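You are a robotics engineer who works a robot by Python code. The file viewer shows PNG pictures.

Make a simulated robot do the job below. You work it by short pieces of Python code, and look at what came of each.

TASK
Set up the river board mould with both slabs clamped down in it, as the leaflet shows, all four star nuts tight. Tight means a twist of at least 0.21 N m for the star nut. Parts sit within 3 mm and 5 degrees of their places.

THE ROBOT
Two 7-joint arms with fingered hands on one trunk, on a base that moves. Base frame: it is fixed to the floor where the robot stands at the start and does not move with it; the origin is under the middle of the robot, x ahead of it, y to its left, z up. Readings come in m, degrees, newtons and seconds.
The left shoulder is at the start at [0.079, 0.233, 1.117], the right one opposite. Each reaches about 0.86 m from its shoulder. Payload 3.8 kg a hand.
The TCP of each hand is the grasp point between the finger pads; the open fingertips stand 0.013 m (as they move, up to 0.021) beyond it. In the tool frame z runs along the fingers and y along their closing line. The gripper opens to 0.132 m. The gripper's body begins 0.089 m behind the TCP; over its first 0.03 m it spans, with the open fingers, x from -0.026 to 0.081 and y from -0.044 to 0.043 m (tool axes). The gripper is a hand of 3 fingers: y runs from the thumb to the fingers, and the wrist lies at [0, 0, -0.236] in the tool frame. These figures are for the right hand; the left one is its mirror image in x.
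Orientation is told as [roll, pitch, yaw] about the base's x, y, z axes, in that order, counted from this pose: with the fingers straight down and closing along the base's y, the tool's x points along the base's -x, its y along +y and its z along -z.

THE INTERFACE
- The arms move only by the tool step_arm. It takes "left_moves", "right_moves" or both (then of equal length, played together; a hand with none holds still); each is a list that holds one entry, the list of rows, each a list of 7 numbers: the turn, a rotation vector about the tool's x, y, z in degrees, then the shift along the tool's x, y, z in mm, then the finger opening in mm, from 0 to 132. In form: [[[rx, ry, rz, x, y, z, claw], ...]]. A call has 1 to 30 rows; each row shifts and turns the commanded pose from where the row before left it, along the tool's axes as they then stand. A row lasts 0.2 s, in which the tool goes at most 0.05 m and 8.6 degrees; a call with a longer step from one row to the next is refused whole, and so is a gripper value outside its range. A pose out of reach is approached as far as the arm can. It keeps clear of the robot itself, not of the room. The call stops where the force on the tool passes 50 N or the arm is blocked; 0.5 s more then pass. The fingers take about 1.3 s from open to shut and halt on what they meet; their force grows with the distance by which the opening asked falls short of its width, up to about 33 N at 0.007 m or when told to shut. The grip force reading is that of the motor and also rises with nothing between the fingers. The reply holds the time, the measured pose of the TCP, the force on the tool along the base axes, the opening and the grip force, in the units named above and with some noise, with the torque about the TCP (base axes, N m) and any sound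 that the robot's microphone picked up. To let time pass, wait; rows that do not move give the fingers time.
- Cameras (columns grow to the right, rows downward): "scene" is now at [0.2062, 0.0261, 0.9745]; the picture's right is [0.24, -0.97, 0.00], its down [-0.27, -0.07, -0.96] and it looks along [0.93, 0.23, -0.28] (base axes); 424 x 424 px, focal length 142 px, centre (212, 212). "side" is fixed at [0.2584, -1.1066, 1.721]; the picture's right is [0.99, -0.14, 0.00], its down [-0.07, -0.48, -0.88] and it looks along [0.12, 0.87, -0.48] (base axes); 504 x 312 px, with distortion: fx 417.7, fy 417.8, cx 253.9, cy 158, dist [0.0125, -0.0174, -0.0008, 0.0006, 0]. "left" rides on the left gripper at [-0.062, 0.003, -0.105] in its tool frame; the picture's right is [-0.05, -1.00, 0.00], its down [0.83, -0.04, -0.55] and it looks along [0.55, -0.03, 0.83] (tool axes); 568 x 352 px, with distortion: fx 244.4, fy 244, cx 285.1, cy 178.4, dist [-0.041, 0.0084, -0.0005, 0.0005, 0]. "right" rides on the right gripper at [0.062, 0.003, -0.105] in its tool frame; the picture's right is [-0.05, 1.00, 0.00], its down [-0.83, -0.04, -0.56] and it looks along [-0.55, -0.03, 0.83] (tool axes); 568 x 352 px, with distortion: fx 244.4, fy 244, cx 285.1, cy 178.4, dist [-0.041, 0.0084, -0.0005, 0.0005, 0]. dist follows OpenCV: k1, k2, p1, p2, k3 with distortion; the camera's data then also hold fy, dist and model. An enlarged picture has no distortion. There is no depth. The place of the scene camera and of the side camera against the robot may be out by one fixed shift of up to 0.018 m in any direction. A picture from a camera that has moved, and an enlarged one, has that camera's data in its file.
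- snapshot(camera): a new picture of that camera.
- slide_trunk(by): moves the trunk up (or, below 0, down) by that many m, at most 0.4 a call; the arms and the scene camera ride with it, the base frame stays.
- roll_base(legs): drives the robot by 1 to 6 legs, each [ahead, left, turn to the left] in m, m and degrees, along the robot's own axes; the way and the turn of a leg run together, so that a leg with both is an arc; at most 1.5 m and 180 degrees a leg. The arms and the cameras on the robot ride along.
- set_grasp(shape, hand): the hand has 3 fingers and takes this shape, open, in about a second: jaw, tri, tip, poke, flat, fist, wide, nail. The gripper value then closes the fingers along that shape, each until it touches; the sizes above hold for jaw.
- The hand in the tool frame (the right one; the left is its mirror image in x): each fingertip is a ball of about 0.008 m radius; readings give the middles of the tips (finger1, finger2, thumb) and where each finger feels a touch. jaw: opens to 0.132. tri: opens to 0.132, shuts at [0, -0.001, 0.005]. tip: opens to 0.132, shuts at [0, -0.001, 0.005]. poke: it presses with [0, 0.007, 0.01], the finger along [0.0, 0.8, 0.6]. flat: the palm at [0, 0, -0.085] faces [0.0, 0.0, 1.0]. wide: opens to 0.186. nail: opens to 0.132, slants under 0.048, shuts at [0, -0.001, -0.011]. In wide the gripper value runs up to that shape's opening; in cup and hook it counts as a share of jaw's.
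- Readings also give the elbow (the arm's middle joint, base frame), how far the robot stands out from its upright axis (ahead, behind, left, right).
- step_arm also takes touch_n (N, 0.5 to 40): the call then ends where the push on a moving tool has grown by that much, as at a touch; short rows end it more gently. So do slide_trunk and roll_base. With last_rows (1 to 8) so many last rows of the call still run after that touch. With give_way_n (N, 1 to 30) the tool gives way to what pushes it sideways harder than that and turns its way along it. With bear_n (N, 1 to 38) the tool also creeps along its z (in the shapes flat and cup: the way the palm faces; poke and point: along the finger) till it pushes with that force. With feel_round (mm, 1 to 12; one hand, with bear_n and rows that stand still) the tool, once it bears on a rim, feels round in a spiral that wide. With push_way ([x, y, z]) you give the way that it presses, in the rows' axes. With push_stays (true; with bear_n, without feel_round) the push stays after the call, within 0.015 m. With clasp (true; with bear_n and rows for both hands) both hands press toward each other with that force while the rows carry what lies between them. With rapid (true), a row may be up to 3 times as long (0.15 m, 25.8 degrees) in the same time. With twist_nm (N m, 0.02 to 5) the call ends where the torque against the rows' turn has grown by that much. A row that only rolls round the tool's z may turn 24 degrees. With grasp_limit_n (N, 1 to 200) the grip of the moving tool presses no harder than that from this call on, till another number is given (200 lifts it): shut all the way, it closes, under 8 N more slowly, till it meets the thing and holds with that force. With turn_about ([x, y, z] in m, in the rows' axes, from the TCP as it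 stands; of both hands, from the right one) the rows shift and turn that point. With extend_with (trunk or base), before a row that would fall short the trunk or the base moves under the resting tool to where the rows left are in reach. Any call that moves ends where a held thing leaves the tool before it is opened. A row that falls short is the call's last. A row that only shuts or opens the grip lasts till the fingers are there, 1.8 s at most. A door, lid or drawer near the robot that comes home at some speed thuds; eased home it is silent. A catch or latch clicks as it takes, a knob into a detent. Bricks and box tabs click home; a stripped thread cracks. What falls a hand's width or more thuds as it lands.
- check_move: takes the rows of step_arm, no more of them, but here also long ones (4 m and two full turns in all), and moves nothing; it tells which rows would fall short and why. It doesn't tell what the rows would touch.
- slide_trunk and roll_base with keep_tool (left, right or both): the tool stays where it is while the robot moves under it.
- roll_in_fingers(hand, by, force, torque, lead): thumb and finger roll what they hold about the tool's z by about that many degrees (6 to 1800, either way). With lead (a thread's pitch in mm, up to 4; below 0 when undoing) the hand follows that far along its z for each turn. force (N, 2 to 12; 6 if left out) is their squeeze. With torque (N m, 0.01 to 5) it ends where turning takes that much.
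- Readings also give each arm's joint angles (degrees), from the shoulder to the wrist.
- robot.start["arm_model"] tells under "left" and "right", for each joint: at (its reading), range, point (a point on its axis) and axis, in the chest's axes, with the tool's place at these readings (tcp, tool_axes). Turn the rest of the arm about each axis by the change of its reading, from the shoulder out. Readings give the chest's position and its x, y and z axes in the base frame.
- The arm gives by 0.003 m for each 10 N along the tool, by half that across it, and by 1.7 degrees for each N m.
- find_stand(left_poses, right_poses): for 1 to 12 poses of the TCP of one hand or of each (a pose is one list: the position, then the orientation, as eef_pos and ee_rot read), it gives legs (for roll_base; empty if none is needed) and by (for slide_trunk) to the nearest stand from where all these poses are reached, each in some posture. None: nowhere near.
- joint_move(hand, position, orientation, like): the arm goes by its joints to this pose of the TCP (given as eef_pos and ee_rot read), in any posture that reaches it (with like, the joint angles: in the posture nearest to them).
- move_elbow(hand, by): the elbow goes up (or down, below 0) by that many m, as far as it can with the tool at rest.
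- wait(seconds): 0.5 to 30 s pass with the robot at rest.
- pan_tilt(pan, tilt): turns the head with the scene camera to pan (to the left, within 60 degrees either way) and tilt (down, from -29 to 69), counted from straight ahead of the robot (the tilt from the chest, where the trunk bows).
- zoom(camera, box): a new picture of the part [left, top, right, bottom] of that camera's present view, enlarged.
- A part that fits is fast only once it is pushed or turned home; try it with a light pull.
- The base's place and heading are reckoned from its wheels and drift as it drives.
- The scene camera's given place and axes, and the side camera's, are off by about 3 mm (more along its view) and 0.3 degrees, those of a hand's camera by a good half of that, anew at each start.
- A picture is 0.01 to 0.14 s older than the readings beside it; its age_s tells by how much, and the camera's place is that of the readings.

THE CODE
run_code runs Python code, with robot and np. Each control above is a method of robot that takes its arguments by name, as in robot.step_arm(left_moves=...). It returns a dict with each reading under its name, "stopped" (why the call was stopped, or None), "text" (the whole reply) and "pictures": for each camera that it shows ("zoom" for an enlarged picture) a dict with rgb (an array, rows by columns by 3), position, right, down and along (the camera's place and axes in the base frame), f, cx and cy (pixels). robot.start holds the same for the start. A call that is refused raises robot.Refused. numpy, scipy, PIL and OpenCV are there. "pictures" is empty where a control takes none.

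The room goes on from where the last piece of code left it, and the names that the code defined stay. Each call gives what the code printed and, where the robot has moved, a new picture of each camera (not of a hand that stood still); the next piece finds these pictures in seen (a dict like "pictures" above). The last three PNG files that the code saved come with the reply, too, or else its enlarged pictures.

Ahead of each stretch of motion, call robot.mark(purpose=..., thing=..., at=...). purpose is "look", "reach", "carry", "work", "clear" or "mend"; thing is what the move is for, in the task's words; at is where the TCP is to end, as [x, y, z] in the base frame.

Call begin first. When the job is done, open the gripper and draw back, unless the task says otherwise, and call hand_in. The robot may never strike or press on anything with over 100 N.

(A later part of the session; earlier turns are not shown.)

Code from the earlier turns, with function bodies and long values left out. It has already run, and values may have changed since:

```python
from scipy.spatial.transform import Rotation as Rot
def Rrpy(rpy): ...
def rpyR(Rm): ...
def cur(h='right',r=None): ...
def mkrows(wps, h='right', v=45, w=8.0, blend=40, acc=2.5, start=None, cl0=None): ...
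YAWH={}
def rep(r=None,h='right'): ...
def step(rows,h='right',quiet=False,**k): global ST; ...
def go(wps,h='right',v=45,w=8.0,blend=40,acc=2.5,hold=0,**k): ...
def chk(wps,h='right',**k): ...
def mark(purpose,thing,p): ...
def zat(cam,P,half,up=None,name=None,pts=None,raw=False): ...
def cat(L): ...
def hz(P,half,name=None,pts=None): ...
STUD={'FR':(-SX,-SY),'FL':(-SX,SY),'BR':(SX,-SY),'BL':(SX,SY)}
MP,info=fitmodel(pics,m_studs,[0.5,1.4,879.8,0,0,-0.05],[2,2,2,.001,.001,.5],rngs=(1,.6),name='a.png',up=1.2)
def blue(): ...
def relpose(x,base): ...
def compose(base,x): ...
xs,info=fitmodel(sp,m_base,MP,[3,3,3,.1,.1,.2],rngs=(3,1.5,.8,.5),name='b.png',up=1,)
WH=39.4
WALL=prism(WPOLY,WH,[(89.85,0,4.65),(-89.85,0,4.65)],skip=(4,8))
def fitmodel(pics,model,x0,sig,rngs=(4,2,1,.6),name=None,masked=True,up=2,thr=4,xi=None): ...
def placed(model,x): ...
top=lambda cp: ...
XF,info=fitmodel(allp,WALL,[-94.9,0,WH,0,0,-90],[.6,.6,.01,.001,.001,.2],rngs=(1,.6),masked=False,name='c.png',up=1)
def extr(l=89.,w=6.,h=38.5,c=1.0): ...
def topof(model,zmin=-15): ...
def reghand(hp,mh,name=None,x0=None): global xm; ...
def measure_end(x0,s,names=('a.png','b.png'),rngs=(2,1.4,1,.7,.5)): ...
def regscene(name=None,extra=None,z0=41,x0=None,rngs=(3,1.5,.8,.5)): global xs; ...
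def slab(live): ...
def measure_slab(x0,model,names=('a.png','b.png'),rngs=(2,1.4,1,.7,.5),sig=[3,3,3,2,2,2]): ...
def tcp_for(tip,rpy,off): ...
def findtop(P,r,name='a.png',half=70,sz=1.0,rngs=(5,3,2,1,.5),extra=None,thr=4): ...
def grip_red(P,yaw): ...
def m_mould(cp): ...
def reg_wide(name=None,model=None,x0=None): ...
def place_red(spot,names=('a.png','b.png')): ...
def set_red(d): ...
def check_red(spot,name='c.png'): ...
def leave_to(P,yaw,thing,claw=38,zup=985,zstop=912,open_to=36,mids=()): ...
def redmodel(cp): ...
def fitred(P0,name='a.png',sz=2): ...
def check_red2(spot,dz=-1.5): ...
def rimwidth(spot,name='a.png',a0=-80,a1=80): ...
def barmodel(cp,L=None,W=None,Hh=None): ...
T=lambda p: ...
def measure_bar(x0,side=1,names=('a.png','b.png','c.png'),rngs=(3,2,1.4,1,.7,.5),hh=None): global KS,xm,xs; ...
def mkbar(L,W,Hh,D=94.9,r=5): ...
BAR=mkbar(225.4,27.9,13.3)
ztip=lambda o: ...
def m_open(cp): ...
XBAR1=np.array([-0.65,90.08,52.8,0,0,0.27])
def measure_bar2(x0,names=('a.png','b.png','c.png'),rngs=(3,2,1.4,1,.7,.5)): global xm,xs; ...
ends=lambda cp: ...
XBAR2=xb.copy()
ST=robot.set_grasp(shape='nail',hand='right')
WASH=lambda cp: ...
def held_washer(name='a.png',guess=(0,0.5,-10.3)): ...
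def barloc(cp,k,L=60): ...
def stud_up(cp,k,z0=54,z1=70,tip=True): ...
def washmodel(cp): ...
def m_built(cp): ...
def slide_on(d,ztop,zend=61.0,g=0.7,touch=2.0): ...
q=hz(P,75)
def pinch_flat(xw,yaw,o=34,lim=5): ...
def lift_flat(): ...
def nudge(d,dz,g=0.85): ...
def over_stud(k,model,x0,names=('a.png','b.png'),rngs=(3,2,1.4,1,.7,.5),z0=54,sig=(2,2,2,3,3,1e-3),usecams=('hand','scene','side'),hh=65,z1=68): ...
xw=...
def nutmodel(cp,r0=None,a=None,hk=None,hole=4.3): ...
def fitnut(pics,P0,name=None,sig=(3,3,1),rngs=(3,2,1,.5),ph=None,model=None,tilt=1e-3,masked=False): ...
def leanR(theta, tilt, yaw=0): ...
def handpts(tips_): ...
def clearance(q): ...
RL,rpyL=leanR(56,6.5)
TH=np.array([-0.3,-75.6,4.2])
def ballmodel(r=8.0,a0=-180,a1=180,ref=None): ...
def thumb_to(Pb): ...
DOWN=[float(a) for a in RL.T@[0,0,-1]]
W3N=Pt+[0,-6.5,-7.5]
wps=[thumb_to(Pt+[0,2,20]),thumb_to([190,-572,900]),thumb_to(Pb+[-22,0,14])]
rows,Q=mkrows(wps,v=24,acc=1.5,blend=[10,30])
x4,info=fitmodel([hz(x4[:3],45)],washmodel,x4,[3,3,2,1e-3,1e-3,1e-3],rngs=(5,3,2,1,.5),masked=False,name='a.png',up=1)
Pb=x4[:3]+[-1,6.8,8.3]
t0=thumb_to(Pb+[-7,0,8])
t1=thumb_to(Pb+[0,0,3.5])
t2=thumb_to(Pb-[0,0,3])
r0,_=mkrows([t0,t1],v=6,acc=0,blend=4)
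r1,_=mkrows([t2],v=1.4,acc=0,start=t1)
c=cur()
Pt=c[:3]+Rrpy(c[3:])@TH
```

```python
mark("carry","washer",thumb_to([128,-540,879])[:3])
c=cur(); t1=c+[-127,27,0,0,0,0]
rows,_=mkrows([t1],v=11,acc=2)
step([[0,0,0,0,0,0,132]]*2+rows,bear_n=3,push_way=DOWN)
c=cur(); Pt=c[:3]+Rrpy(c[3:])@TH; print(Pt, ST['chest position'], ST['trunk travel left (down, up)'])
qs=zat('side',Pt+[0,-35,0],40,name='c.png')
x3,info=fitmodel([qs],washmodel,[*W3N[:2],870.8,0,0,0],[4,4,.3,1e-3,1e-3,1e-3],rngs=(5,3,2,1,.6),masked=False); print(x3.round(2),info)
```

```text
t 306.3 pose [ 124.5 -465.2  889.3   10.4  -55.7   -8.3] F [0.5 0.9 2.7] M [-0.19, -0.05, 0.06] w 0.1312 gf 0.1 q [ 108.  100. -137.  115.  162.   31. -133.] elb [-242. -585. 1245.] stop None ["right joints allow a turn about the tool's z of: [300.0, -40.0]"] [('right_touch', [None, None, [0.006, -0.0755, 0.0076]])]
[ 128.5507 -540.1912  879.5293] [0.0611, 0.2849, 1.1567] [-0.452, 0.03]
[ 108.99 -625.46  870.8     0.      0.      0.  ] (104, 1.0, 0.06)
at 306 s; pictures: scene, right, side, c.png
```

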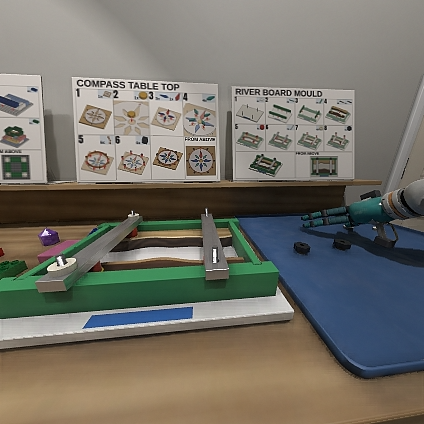

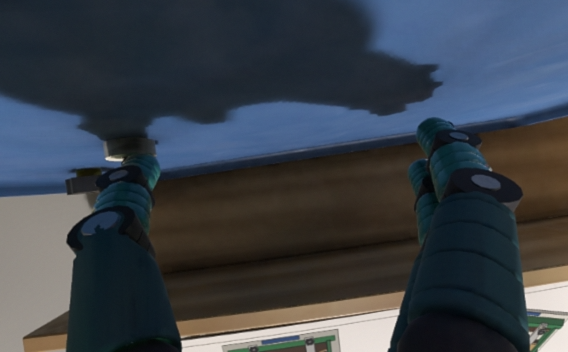

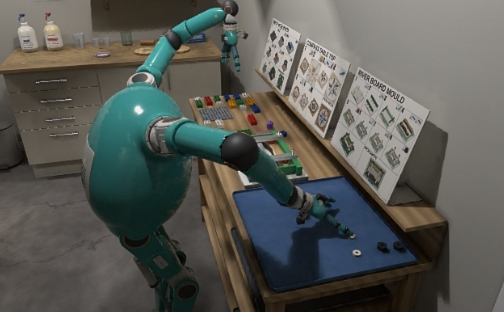

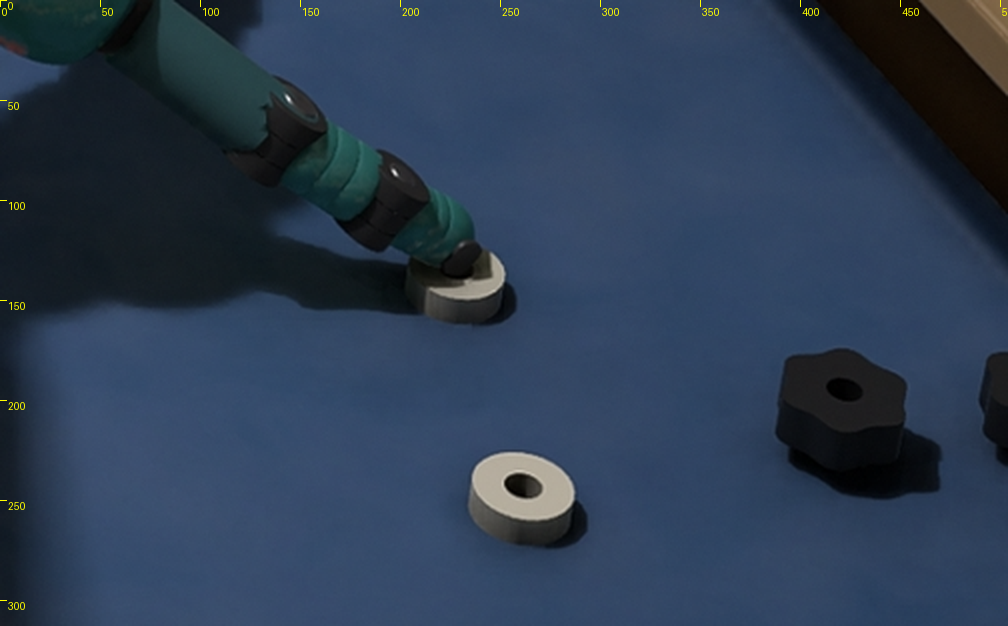

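```python
P=np.array([129.5,-546.5,870.8]); c=cur()
wps=[[c[0]-2,c[1]-3,c[2]+18,*(rpyL*0.97),132],[125,-520,912,*(rpyL*0.4),80],[130.5,-546,900,0,0,0,34],[None,None,882]]
rows,Q=mkrows(wps,v=22,w=7.5,blend=[8,25,8],acc=1.5); print(len(rows),min(clearance(q)[0] for q in Q),min(clearance(q)[1] for q in Q))
r=robot.check_move(right_moves=[rows]); print(r['text'][:300]); assert r['text'].startswith('every row')
mark("reach","washer",[130.5,-546,861]); step(rows); YAWH['right']=0
q=hz(P,75); xw,info=fitmodel([q],washmodel,list(P)+[0,0,0],[4,4,1,1e-3,1e-3,1e-3],rngs=(5,3,2,1,.5),name='a.png',up=1.5); print(xw.round(2),info)
```

```text
11 17.5 880.5
right hand would fall short: row 2, 3, 4, 5, 6, 7, 8, 9, 10 (row 2: joint 3, 5 at its end (1 is at the shoulder); short by 0.013 m and 4.0 degrees; another posture of the arm reaches the last pose; with extend_with the robot looks for a place from which the rows are in reach)
right fingertips at the
Traceback (most recent call last):
  File "code153", line 5, in <module>
    r=robot.check_move(right_moves=[rows]); print(r['text'][:300]); assert r['text'].startswith('every row')
                                                                           ~~~~~~~~~~~~~~~~~~~~^^^^^^^^^^^^^
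AssertionError
at 306 s; pictures: scene, side
```

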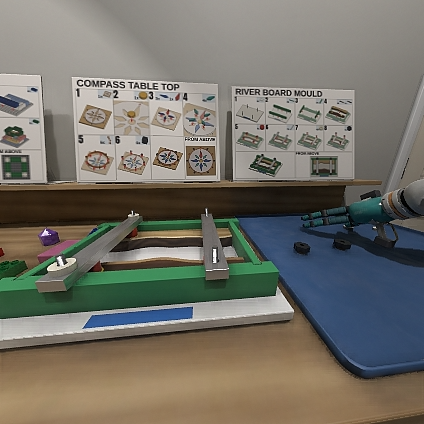

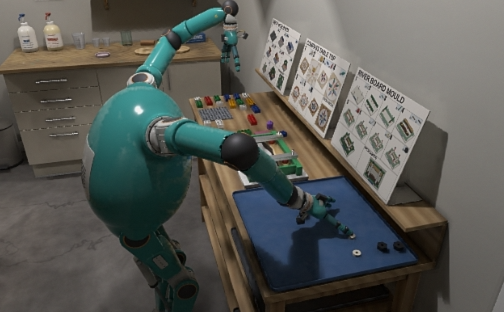

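```python
am=robot.start['arm_model']['right']; print(am)
print(ST['right_joint angles'],ST['right_elbow'],ST['chest axes'])
c=cur(); Rm=Rrpy(c[3:]); wr=c[:3]+Rm@[0,0,-236]; el=np.array([-242,-585,1245.]); fa=(wr-el)/np.linalg.norm(wr-el); print('wrist',wr,'forearm dir',fa,'tool z',Rm[:,2])
```

```text
{'at': [137.29, 52.0, -49.95, 109.73, 131.96, -112.01, 13.87], 'range': [[-66.0, 170.0], [-23.0, 147.0], [-147.0, 147.0], [2.0, 144.0], [-164.0, 164.0], [-115.0, 115.0], [-172.0, 172.0]], 'point': [[0.02, -0.1739, 0.0], [0.0338, -0.2325, 0.0338], [0.0877, -0.268, 0.1059], [0.2082, -0.3264, 0.2899], [0.1882, -0.2427, 0.3403], [0.1165, -0.0606, 0.3919], [0.1388, -0.0605, 0.3416]], 'axis': [[0.0, -0.9553, 0.2955], [0.7348, -0.2004, -0.648], [0.5569, -0.3671, 0.7451], [-0.8116, -0.4311, 0.3942], [-0.3541, 0.8998, 0.2549], [0.8882, 0.2382, 0.393], [0.4043, 0.0017, -0.9146]], 'slides': [False, False, False, False, False, False, False], 'tcp': [0.2121, -0.0602, 0.1757], 'tool_axes': [[-0.9146, 0.0016, -0.4043], [0.0008, 1.0, 0.0022], [0.4043, 0.0017, -0.9146]]}
[108.3, 100.3, -137.0, 115.3, 162.2, 30.9, -133.3] [0.3427, -0.1906, 1.2454] [[0.9223, 0.2903, -0.2552], [-0.3003, 0.9539, -0.0002], [0.2434, 0.0768, 0.9669]]
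wrist [ -71.3889 -479.5819 1020.1073] forearm dir [ 0.5662  0.3498 -0.7463] tool z [ 0.8301  0.0609 -0.5543]
at 306 s; pictures: none, as the robot has not moved
```

```python
def zrot(zdir,Rref):
    z0=Rref[:,2]; zd=np.array(zdir,float); zd/=np.linalg.norm(zd); ax=np.cross(z0,zd); ang=np.arctan2(np.linalg.norm(ax),z0@zd)
    return Rot.from_rotvec(ax/np.linalg.norm(ax)*ang).as_matrix()@Rref
res=[]
for lean,az in [(45,20),(45,30),(45,40),(42,50),(48,35),(40,30),(38,40)]:
    zd=[np.sin(np.radians(lean))*np.cos(np.radians(az)),np.sin(np.radians(lean))*np.sin(np.radians(az)),-np.cos(np.radians(lean))]
    rv=np.array(rpyR(zrot(zd,Rm)))
    wps=[[c[0]-2,c[1],c[2]+15,*rpyL,132],[112,-470,925,*rv,100],[130.5,-546,905,0,0,0,34],[None,None,882]]
    rows,Q=mkrows(wps,v=22,w=7,blend=[6,8,8],acc=1.5)
    r=robot.check_move(right_moves=[rows]); print(lean,az,rv.round(),len(rows),r['text'][:170].replace('\n',' '))
```

```text
45 20 [ 16. -43.  -4.] 12 right hand would fall short: row 2, 3, 4, 5, 6, 7, 8, 9, 10 (row 2: joint 3, 5 at its end (1 is at the shoulder); short by 0.009 m and 3.0 degrees; another posture of the
45 30 [ 22. -40.  -2.] 12 right hand would fall short: row 2, 3, 4, 5, 6, 7, 8, 9, 10 (row 2: joint 3, 5 at its end (1 is at the shoulder); short by 0.006 m and 2.0 degrees; another posture of the
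45 40 [ 27. -38.   0.] 13 right hand would fall short: row 3, 5, 6, 7, 8, 9, 10, 11 (row 3: joint 3, 5 at its end (1 is at the shoulder); short by 0.008 m and 8.0 degrees; another posture of the a
42 50 [ 29. -32.   3.] 14 right hand would fall short: row 3 (row 3: joint 3, 5 at its end (1 is at the shoulder); short by 0.007 m and 8.0 degrees; another posture of the arm reaches the last pos
48 35 [ 26. -42.  -1.] 13 every row is in reach right fingertips at the last pose, as now bent (base frame): [[0.684, -0.03, 0.876], [0.707, -0.026, 0.876], [0.715, -0.175, 0.875]]
40 30 [ 19. -36.  -1.] 12 right hand would fall short: row 2, 3, 4, 5, 6, 7, 8, 9, 10 (row 2: joint 3, 5 at its end (1 is at the shoulder); short by 0.008 m and 3.0 degrees; another posture of the
38 40 [ 23. -31.   1.] 13 right hand would fall short: row 2, 3, 4, 5, 6, 7, 8, 9, 10, 11 (row 2: joint 3, 5 at its end (1 is at the shoulder); short by 0.007 m and 3.0 degrees; another posture of
at 306 s; pictures: scene, side
```

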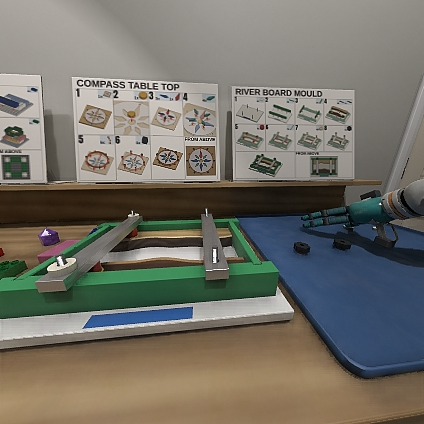

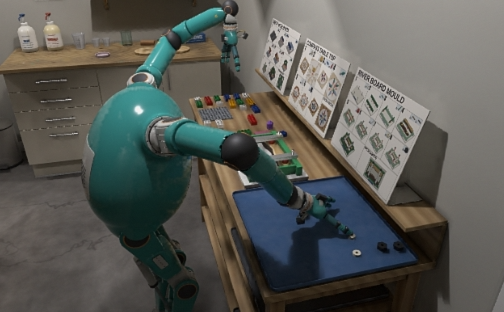

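```python
def swing(lean,az,via=(112,-470,935)):
    zd=[np.sin(np.radians(lean))*np.cos(np.radians(az)),np.sin(np.radians(lean))*np.sin(np.radians(az)),-np.cos(np.radians(lean))]
    rv=np.array(rpyR(zrot(zd,Rm)))
    wps=[[c[0]-2,c[1],c[2]+15,*rpyL,132],[*via,*rv,100],[130.5,-546,910,0,0,0,34],[None,None,884]]
    return mkrows(wps,v=22,w=7,blend=[6,8,8],acc=1.5)
for lean in (46,49,52):
    for az in (30,36,42,48):
        rows,Q=swing(lean,az); r=robot.check_move(right_moves=[rows])
        zt=min((q[:3]+Rrpy(q[3:6])@[0,-q[6]/2-9,5])[2] for q in Q[2:-3])
        print(lean,az,len(rows),round(zt),r['text'][:130].replace('\n',' '))
```

```text
46 30 13 898 right hand would fall short: row 2, 3, 4, 5, 6, 7, 8, 9, 10, 11 (row 2: joint 3, 5 at its end (1 is at the shoulder); short by 0.0
46 36 13 897 right hand would fall short: row 3, 4, 5, 6, 7, 8, 9, 10, 11 (row 3: joint 3, 5 at its end (1 is at the shoulder); short by 0.012 
46 42 14 896 right hand would fall short: row 3 (row 3: joint 3, 5 at its end (1 is at the shoulder); short by 0.006 m and 4.0 degrees; another
46 48 14 895 every row is in reach right fingertips at the last pose, as now bent (base frame): [[0.684, -0.03, 0.878], [0.707, -0.026, 0.878],
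49 30 13 898 right hand would fall short: row 3, 4, 5, 6, 7, 8, 9, 10, 11 (row 3: joint 3, 5 at its end (1 is at the shoulder); short by 0.014 
49 36 13 897 every row is in reach right fingertips at the last pose, as now bent (base frame): [[0.684, -0.03, 0.878], [0.707, -0.026, 0.878],
49 42 14 896 every row is in reach right fingertips at the last pose, as now bent (base frame): [[0.684, -0.03, 0.878], [0.708, -0.026, 0.878],
49 48 14 895 every row is in reach right fingertips at the last pose, as now bent (base frame): [[0.684, -0.03, 0.878], [0.708, -0.026, 0.878],
52 30 13 899 every row is in reach right fingertips at the last pose, as now bent (base frame): [[0.684, -0.03, 0.878], [0.707, -0.026, 0.878],
52 36 14 897 right hand would fall short: row 4 (row 4: the arm can't take that pose from this posture; short by 0.009 m and 7.0 degrees; anoth
52 42 14 896 right hand would fall short: row 4 (row 4: the arm can't take that pose from this posture; short by 0.008 m and 8.0 degrees; anoth
52 48 15 895 every row is in reach right fingertips at the last pose, as now bent (base frame): [[0.684, -0.03, 0.878], [0.707, -0.026, 0.878],
at 306 s; pictures: scene, side
```

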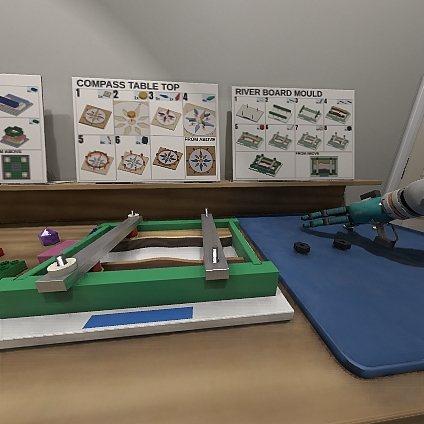

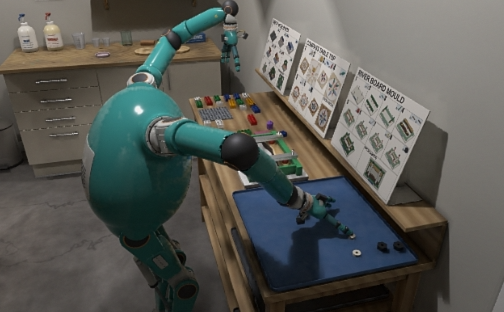

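```python
zd=[np.sin(np.radians(49))*np.cos(np.radians(46)),np.sin(np.radians(49))*np.sin(np.radians(46)),-np.cos(np.radians(49))]
rv=np.array(rpyR(zrot(zd,Rm)))
rows,Q=mkrows([[c[0]-2,c[1],c[2]+15,*rpyL,132],[112,-470,935,*rv,100],[124,-545,912,0,0,0,34],[128,-546,892]],v=22,w=7,blend=[6,8,8],acc=1.5)
r=robot.check_move(right_moves=[rows]); print(r['text'][:100]); assert r['text'].startswith('every row')
mark("reach","washer",[130.5,-546,861]); step(rows); YAWH['right']=0
q=hz(P,75); xw,info=fitmodel([q],washmodel,list(P)+[0,0,0],[4,4,1,1e-3,1e-3,1e-3],rngs=(5,3,2,1,.5),name='a.png',up=1.5); print(xw.round(2),info)
```

```text
right hand would fall short: row 4 (row 4: joint 5 at its end (1 is at the shoulder); short by 0.003
Traceback (most recent call last):
  File "code157", line 5, in <module>
    r=robot.check_move(right_moves=[rows]); print(r['text'][:100]); assert r['text'].startswith('every row')
                                                                           ~~~~~~~~~~~~~~~~~~~~^^^^^^^^^^^^^
AssertionError
at 306 s; pictures: scene, side
```

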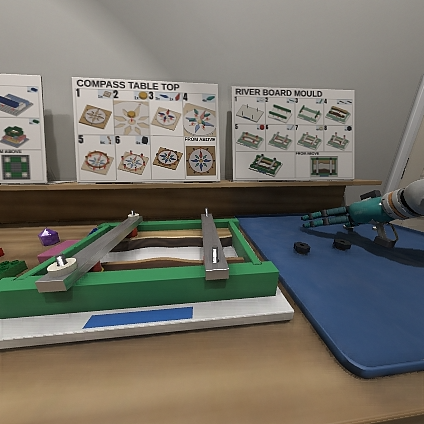

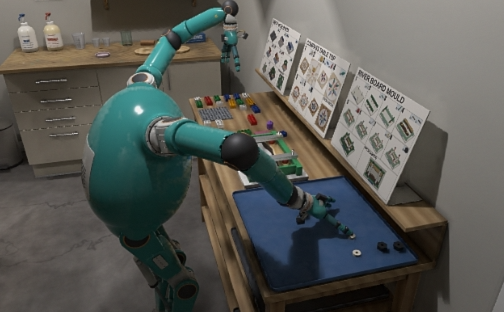

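```python
okrows=None
for lean,az in ((49,42),(49,48),(48,44),(50,44),(49,39),(47,46)):
    zd=[np.sin(np.radians(lean))*np.cos(np.radians(az)),np.sin(np.radians(lean))*np.sin(np.radians(az)),-np.cos(np.radians(lean))]
    rv=np.array(rpyR(zrot(zd,Rm)))
    rows,Q=mkrows([[c[0]-2,c[1],c[2]+15,*rpyL,132],[112,-470,935,*rv,100],[126,-545,912,0,0,0,34],[129,-546,890]],v=22,w=7,blend=[6,8,8],acc=1.5)
    r=robot.check_move(right_moves=[rows])
    if r['text'].startswith('every row'): okrows=rows; print(lean,az); break
assert okrows
mark("reach","washer",[130.5,-546,861]); step(okrows); YAWH['right']=0
q=hz(P,75); xw,info=fitmodel([q],washmodel,list(P)+[0,0,0],[4,4,1,1e-3,1e-3,1e-3],rngs=(5,3,2,1,.5),name='a.png',up=1.5); print(xw.round(2),info)
```

```text
49 42
t 309.6 pose [ 126.3 -548.3  887.7   -0.4   -0.7   -1.6] F [0.1 0.2 0.1] M [0.0, 0.01, -0.01] w 0.0373 gf 1.0 q [ 103.   83. -118.   64.  121.  -65.  -86.] elb [-153. -533. 1231.] stop None ["right joints allow a turn about the tool's z of: [260.0, -90.0]"] []
[ 128.45 -546.88  870.62   -0.     -0.      0.  ] (119, 0.92, 0.22)
at 310 s; pictures: scene, right, side, a.png
```

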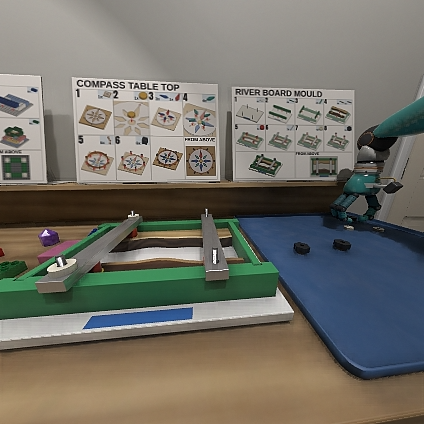

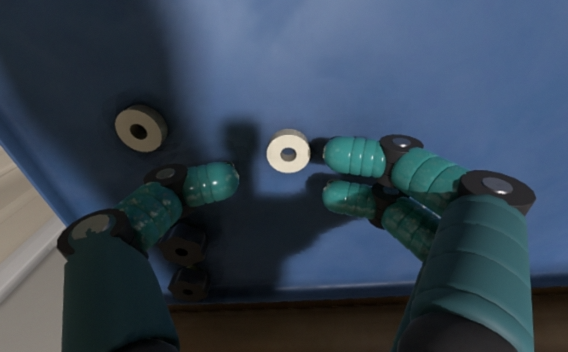

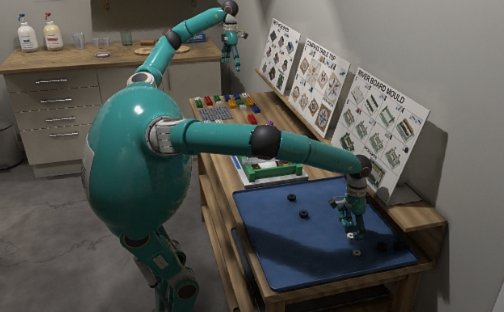

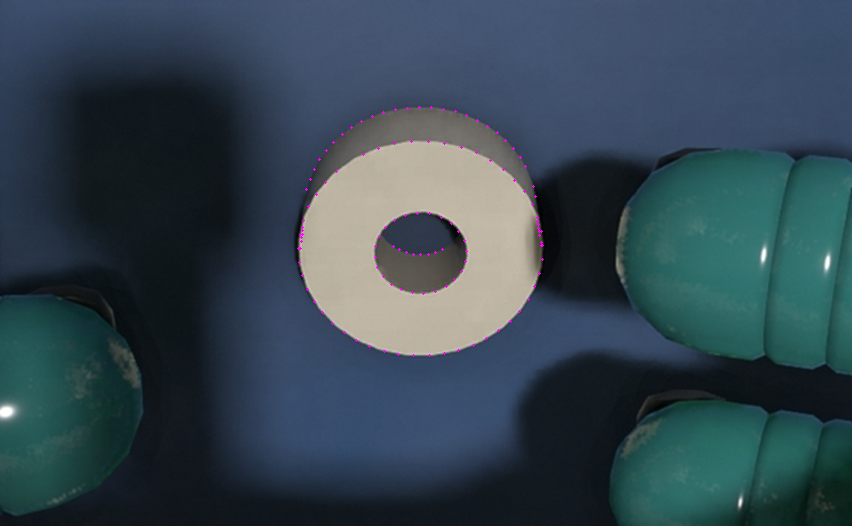

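```python
ST=robot.wait(seconds=0.5); rep()
q=hz(P,75); xw,info=fitmodel([q],washmodel,xw,[4,4,1,1e-3,1e-3,1e-3],rngs=(5,3,2,1,.5)); print(xw.round(2),info)
x3,info=fitmodel([hz(x3[:3],60)],washmodel,x3,[4,4,1,1e-3,1e-3,1e-3],rngs=(5,3,2,1,.5)); print('w3',x3.round(2),info)
pinch_flat(xw,0)
k='BR'; Ps=compose(MP,np.array([*STUD[k],70,0,0,0]))[:3]
mark("carry","washer",[Ps[0]+1,Ps[1]+.6,933]); lift_flat()
xw,info=held_washer(guess=(1,-.6,-10.8))
assert info[1]>0.7 and abs(xw[3])<5 and abs(xw[4])<5
wps=[[115,-530,985,0,0,0],[Ps[0]+1,Ps[1]-25,990,0,0,0],[Ps[0]+1,Ps[1]+.5,975],[None,None,959]]
chk(wps); go(wps,v=42,w=7.5,blend=[45,30,8])
def regscene2(name=None,ks=('FR','BR')):
    global xs
    sp=[zat('scene',[-95,90,925],45),zat('scene',[-95,-90,930],40),zat('scene',[95,90,935],24),zat('scene',[95,-90,935],24),zat('scene',[-120,0,880],70)]
    def m(cp):
        L=blue()+sum([stud_up(cp,kk,62,70) for kk in ks],[])
        for x in (XBAR1,XBAR2):
            Pp,T=placed(BAR,np.r_[x[0],x[1],52.8,0,0,x[5]])(cp); mm=(Pp[:,0]<-108); L.append((Pp[mm],T[mm]))
        for XW in (XF,):
            Pp,T=topof(placed(WALL,XW),WH-1)(cp); mm=(np.abs(np.abs(Pp[:,1])-89.85)>30); L.append((Pp[mm],T[mm]))
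        return cat(L)
    xs,info=fitmodel(sp,m,MP+[-0.2,.6,.6,0,0,0],[2,2,2,.08,.08,.08],rngs=(3,1.5,.8,.5),name=name,up=1.0,xi=xs); print('scene',(xs-MP).round(2),info)
regscene2('c.png',ks=('FL','BL','FR','BR'))
xw,_=held_washer(None,guess=(1,-.6,-10.8)); x0=relpose(xw,MP+[0.5,1,1.3,0,0,0]); x0[3:]=0
xw,d=over_stud(k,washmodel,x0)
```

```text
t 310.1 pose [ 126.5 -548.1  887.5   -0.5   -0.8   -1.5] F [-0.1 -0.1 -0.4] M [-0.01, -0.01, 0.01] w 0.0344 gf 0.0 q [ 103.   83. -118.   64.  121.  -65.  -86.] elb [-153. -533. 1231.] stop None [] []
[ 128.45 -546.75  870.9    -0.     -0.     -0.  ] (119, 0.9, 0.22)
w3 [ 108.26 -625.1   871.04   -0.     -0.     -0.  ] (115, 0.92, 0.3)
t 312.7 pose [ 129.  -542.6  861.5    0.2    0.    -0.1] F [-0.3  0.9  3.3] M [0.04, -0.01, 0.0] w 0.0343 gf 0.1 q [  99.   79. -118.   60.  124.  -63.  -90.] elb [-142. -522. 1216.] stop None ["right joints allow a turn about the tool's z of: [270.0, -80.0]"] [('right_touch', [[0.012, 0.0206, -0.0037], [-0.0115, 0.0194, -0.0034], [-0.0002, -0.0255, -0.0032]])]
t 313.8 pose [ 128.8 -543.1  861.4    0.1    0.    -0.1] F [ 0.  -0.6  2.6] M [0.0, 0.0, 0.0] w 0.016 gf 5.0 q [  99.   79. -118.   60.  124.  -63.  -90.] elb [-142. -522. 1216.] stop None ["right joints allow a turn about the tool's z of: [270.0, -80.0]"] [('right_touch', [[0.0087, 0.0084, -0.0083], [-0.008, 0.0088, -0.0058], [0.0001, -0.0156, -0.0092]])]
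[[0.0119, 0.0143, -0.0109], [-0.0118, 0.0137, -0.0102], [0.0001, -0.0206, -0.0118]]
t 314.9 pose [ 128.6 -543.9  881.1    0.1    0.    -0.1] F [1.1 0.7 1.3] M [-0.04, -0.04, 0.0] w 0.0159 gf 4.9 q [ 101.   81. -117.   62.  122.  -65.  -89.] elb [-145. -527. 1227.] stop None ["right joints allow a turn about the tool's z of: [270.0, -80.0]"] [('right_touch', [[0.0077, 0.0088, -0.0079], [-0.0069, 0.0094, -0.0078], [-0.0012, -0.012, -0.0124]])]
washer [ 128.32 -544.72  891.51   -1.33    0.7     0.  ] (85, 0.94, 0.27) in tool [  0.31  -0.79 -10.41]
15 every row is in reach
right fingertips at the last pose, as now bent (base frame): [[0.599, 0.36, 0.97], [0.623, 0.364, 0.97], [0.616, 0.328, 0.971]]
t 318.6 pose [ 98.9 -87.5 959.    0.1   0.2  -0.2] F [ 0.1 -0.6  0.3] M [0.01, 0.01, 0.02] w 0.0159 gf 4.9 q [ 121.   43. -110.   77.  120.  -69.  -32.] elb [ -74. -316. 1287.] stop None ["right joints allow a turn about the tool's z of: [220.0, -140.0]"] [('right_touch', [[0.0078, 0.0087, -0.0081], [-0.0069, 0.0092, -0.0082], [-0.0015, -0.0109, -0.0119]])]
scene [-0.5   0.57  0.84  0.02  0.04  0.03] (378, 0.83, 0.38)
washer [ 98.97 -88.26 969.36  -1.93   1.07   0.  ] (81, 0.95, 0.3) in tool [  0.01  -0.73 -10.37]
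hand [-0.62  1.58  1.57 -0.02  0.01  0.1 ] (264, 0.74, 0.41)
part [ 98.68 -91.41  88.42  -1.93   1.18   0.  ] (171, 0.91, 0.34) to go [-3.73  1.56]
at 319 s; pictures: scene, right, side, c.png, b.png, a.png
```

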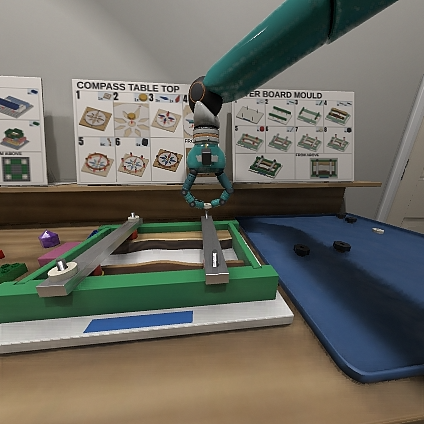

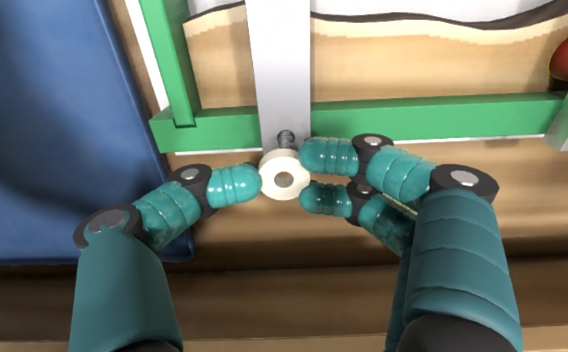

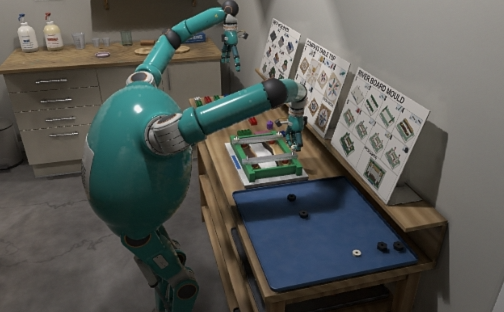

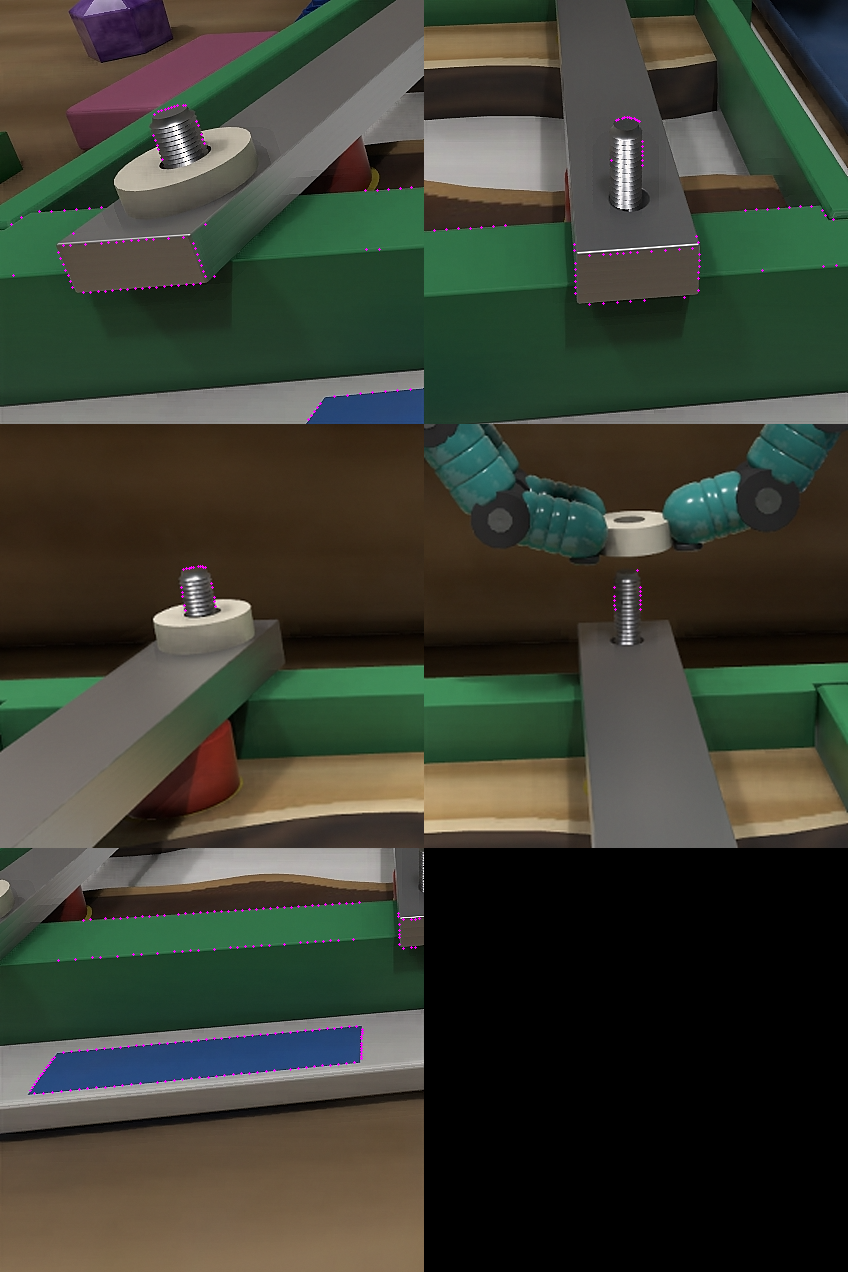

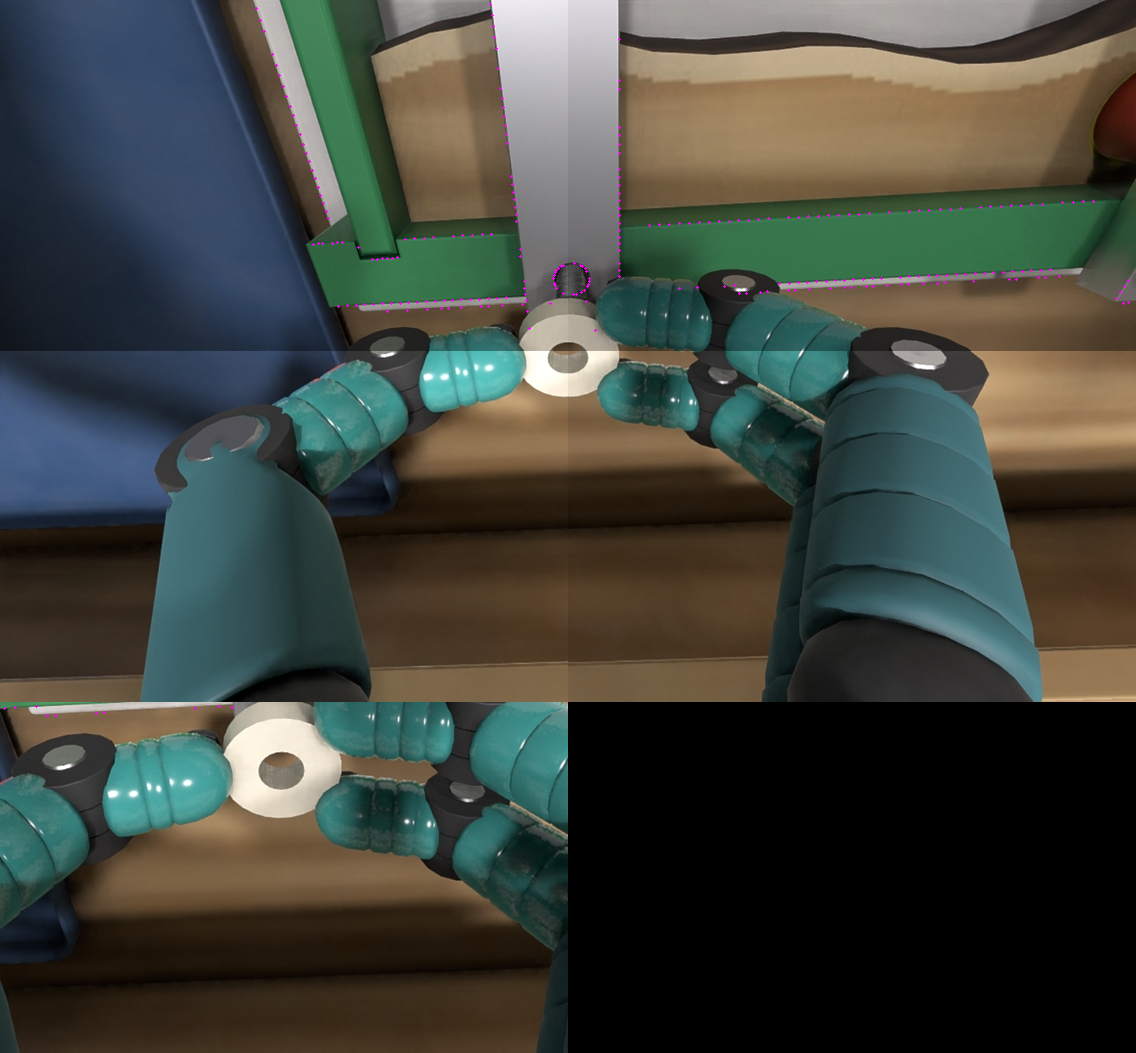

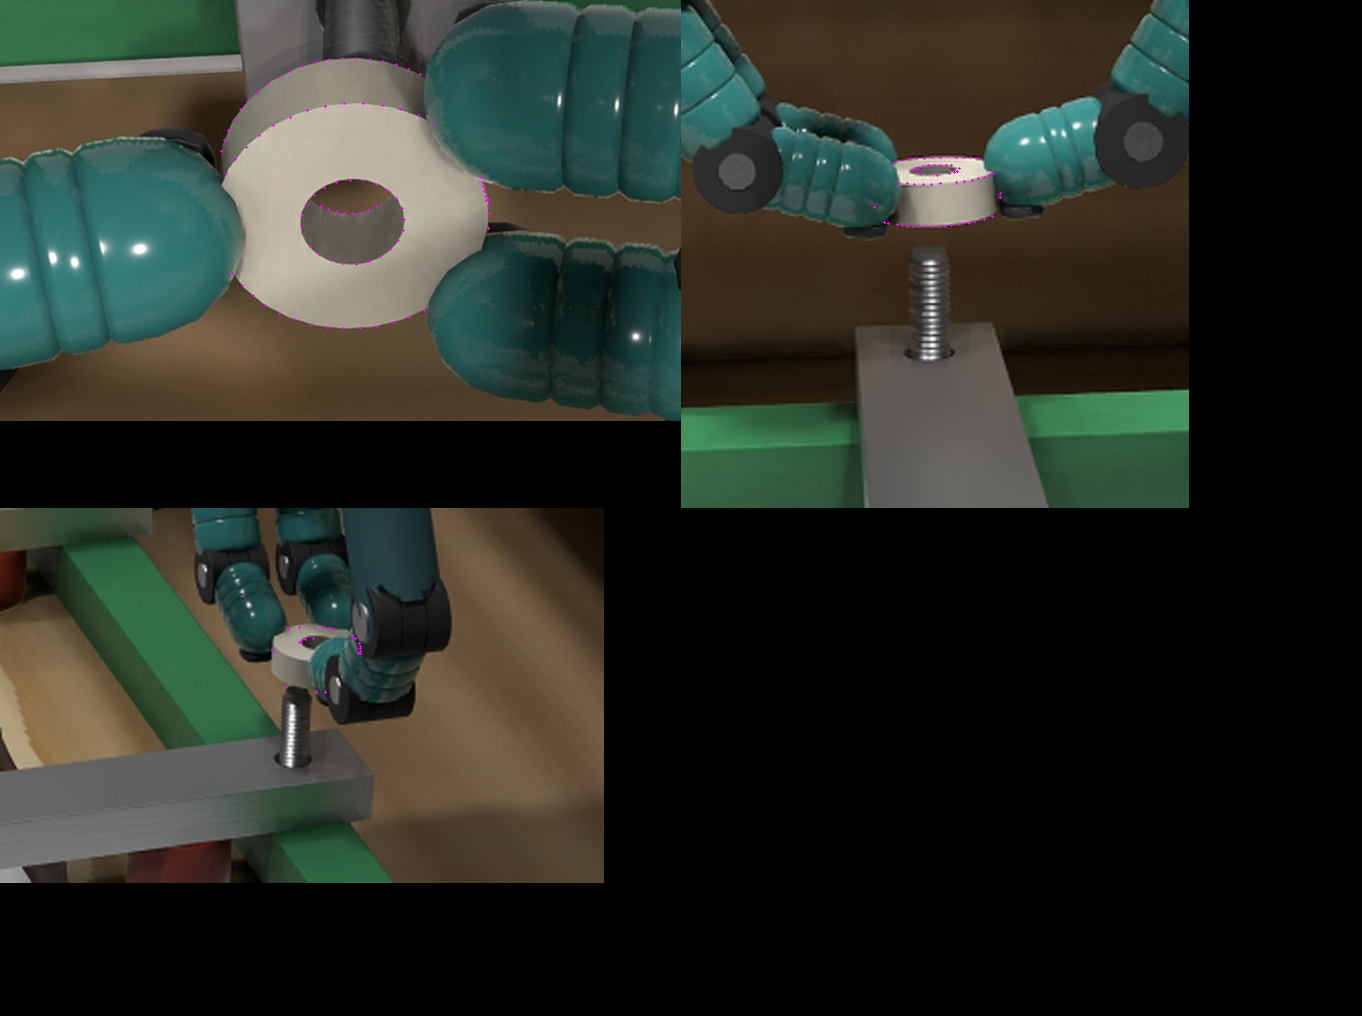

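```python
nudge(d,84.5-xw[2],.9)
xw,d=over_stud(k,washmodel,[*STUD[k],84.5,xw[3],xw[4],0],names=('a.png',None),rngs=(2,1.4,1,.7,.5))
if np.linalg.norm(d)<1.3:
    zt=slide_on(d,xw[2],g=0.65,zend=62.5); print(zt)
    zat('scene',Ps-[0,0,5],20,name='b.png')
```

```text
t 319.4 pose [ 96.8 -87.3 955.3   0.1   0.2  -0.1] F [ 0.3 -0.5  0.9] M [-0.01, 0.01, 0.01] w 0.0159 gf 5.3 q [ 121.   43. -110.   78.  119.  -69.  -31.] elb [ -71. -319. 1287.] stop None ["right joints allow a turn about the tool's z of: [220.0, -140.0]"] [('right_touch', [[0.0069, 0.0093, -0.0083], [-0.0068, 0.0091, -0.0087], [-0.0011, -0.0114, -0.0124]])]
hand [ 1.2   1.28  1.18 -0.02  0.02  0.1 ] (291, 0.7, 0.51)
part [ 94.79 -90.91  84.84  -2.17   0.98   0.  ] (161, 0.91, 0.28) to go [0.16 1.06]
t 321.6 pose [ 95.4 -86.7 932.9   0.1   0.2  -0.2] F [ 0.   0.2 -0.2] M [0.0, 0.02, 0.02] w 0.0158 gf 5.4 q [ 119.   42. -110.   78.  118.  -67.  -30.] elb [ -67. -315. 1273.] stop None ["right joints allow a turn about the tool's z of: [220.0, -140.0]"] [('right_touch', [[0.0079, 0.0084, -0.0081], [-0.0071, 0.0088, -0.008], [-0.0012, -0.0106, -0.0119]])]
62.44377031515876
at 322 s; pictures: scene, right, side, a.png, b.png
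```

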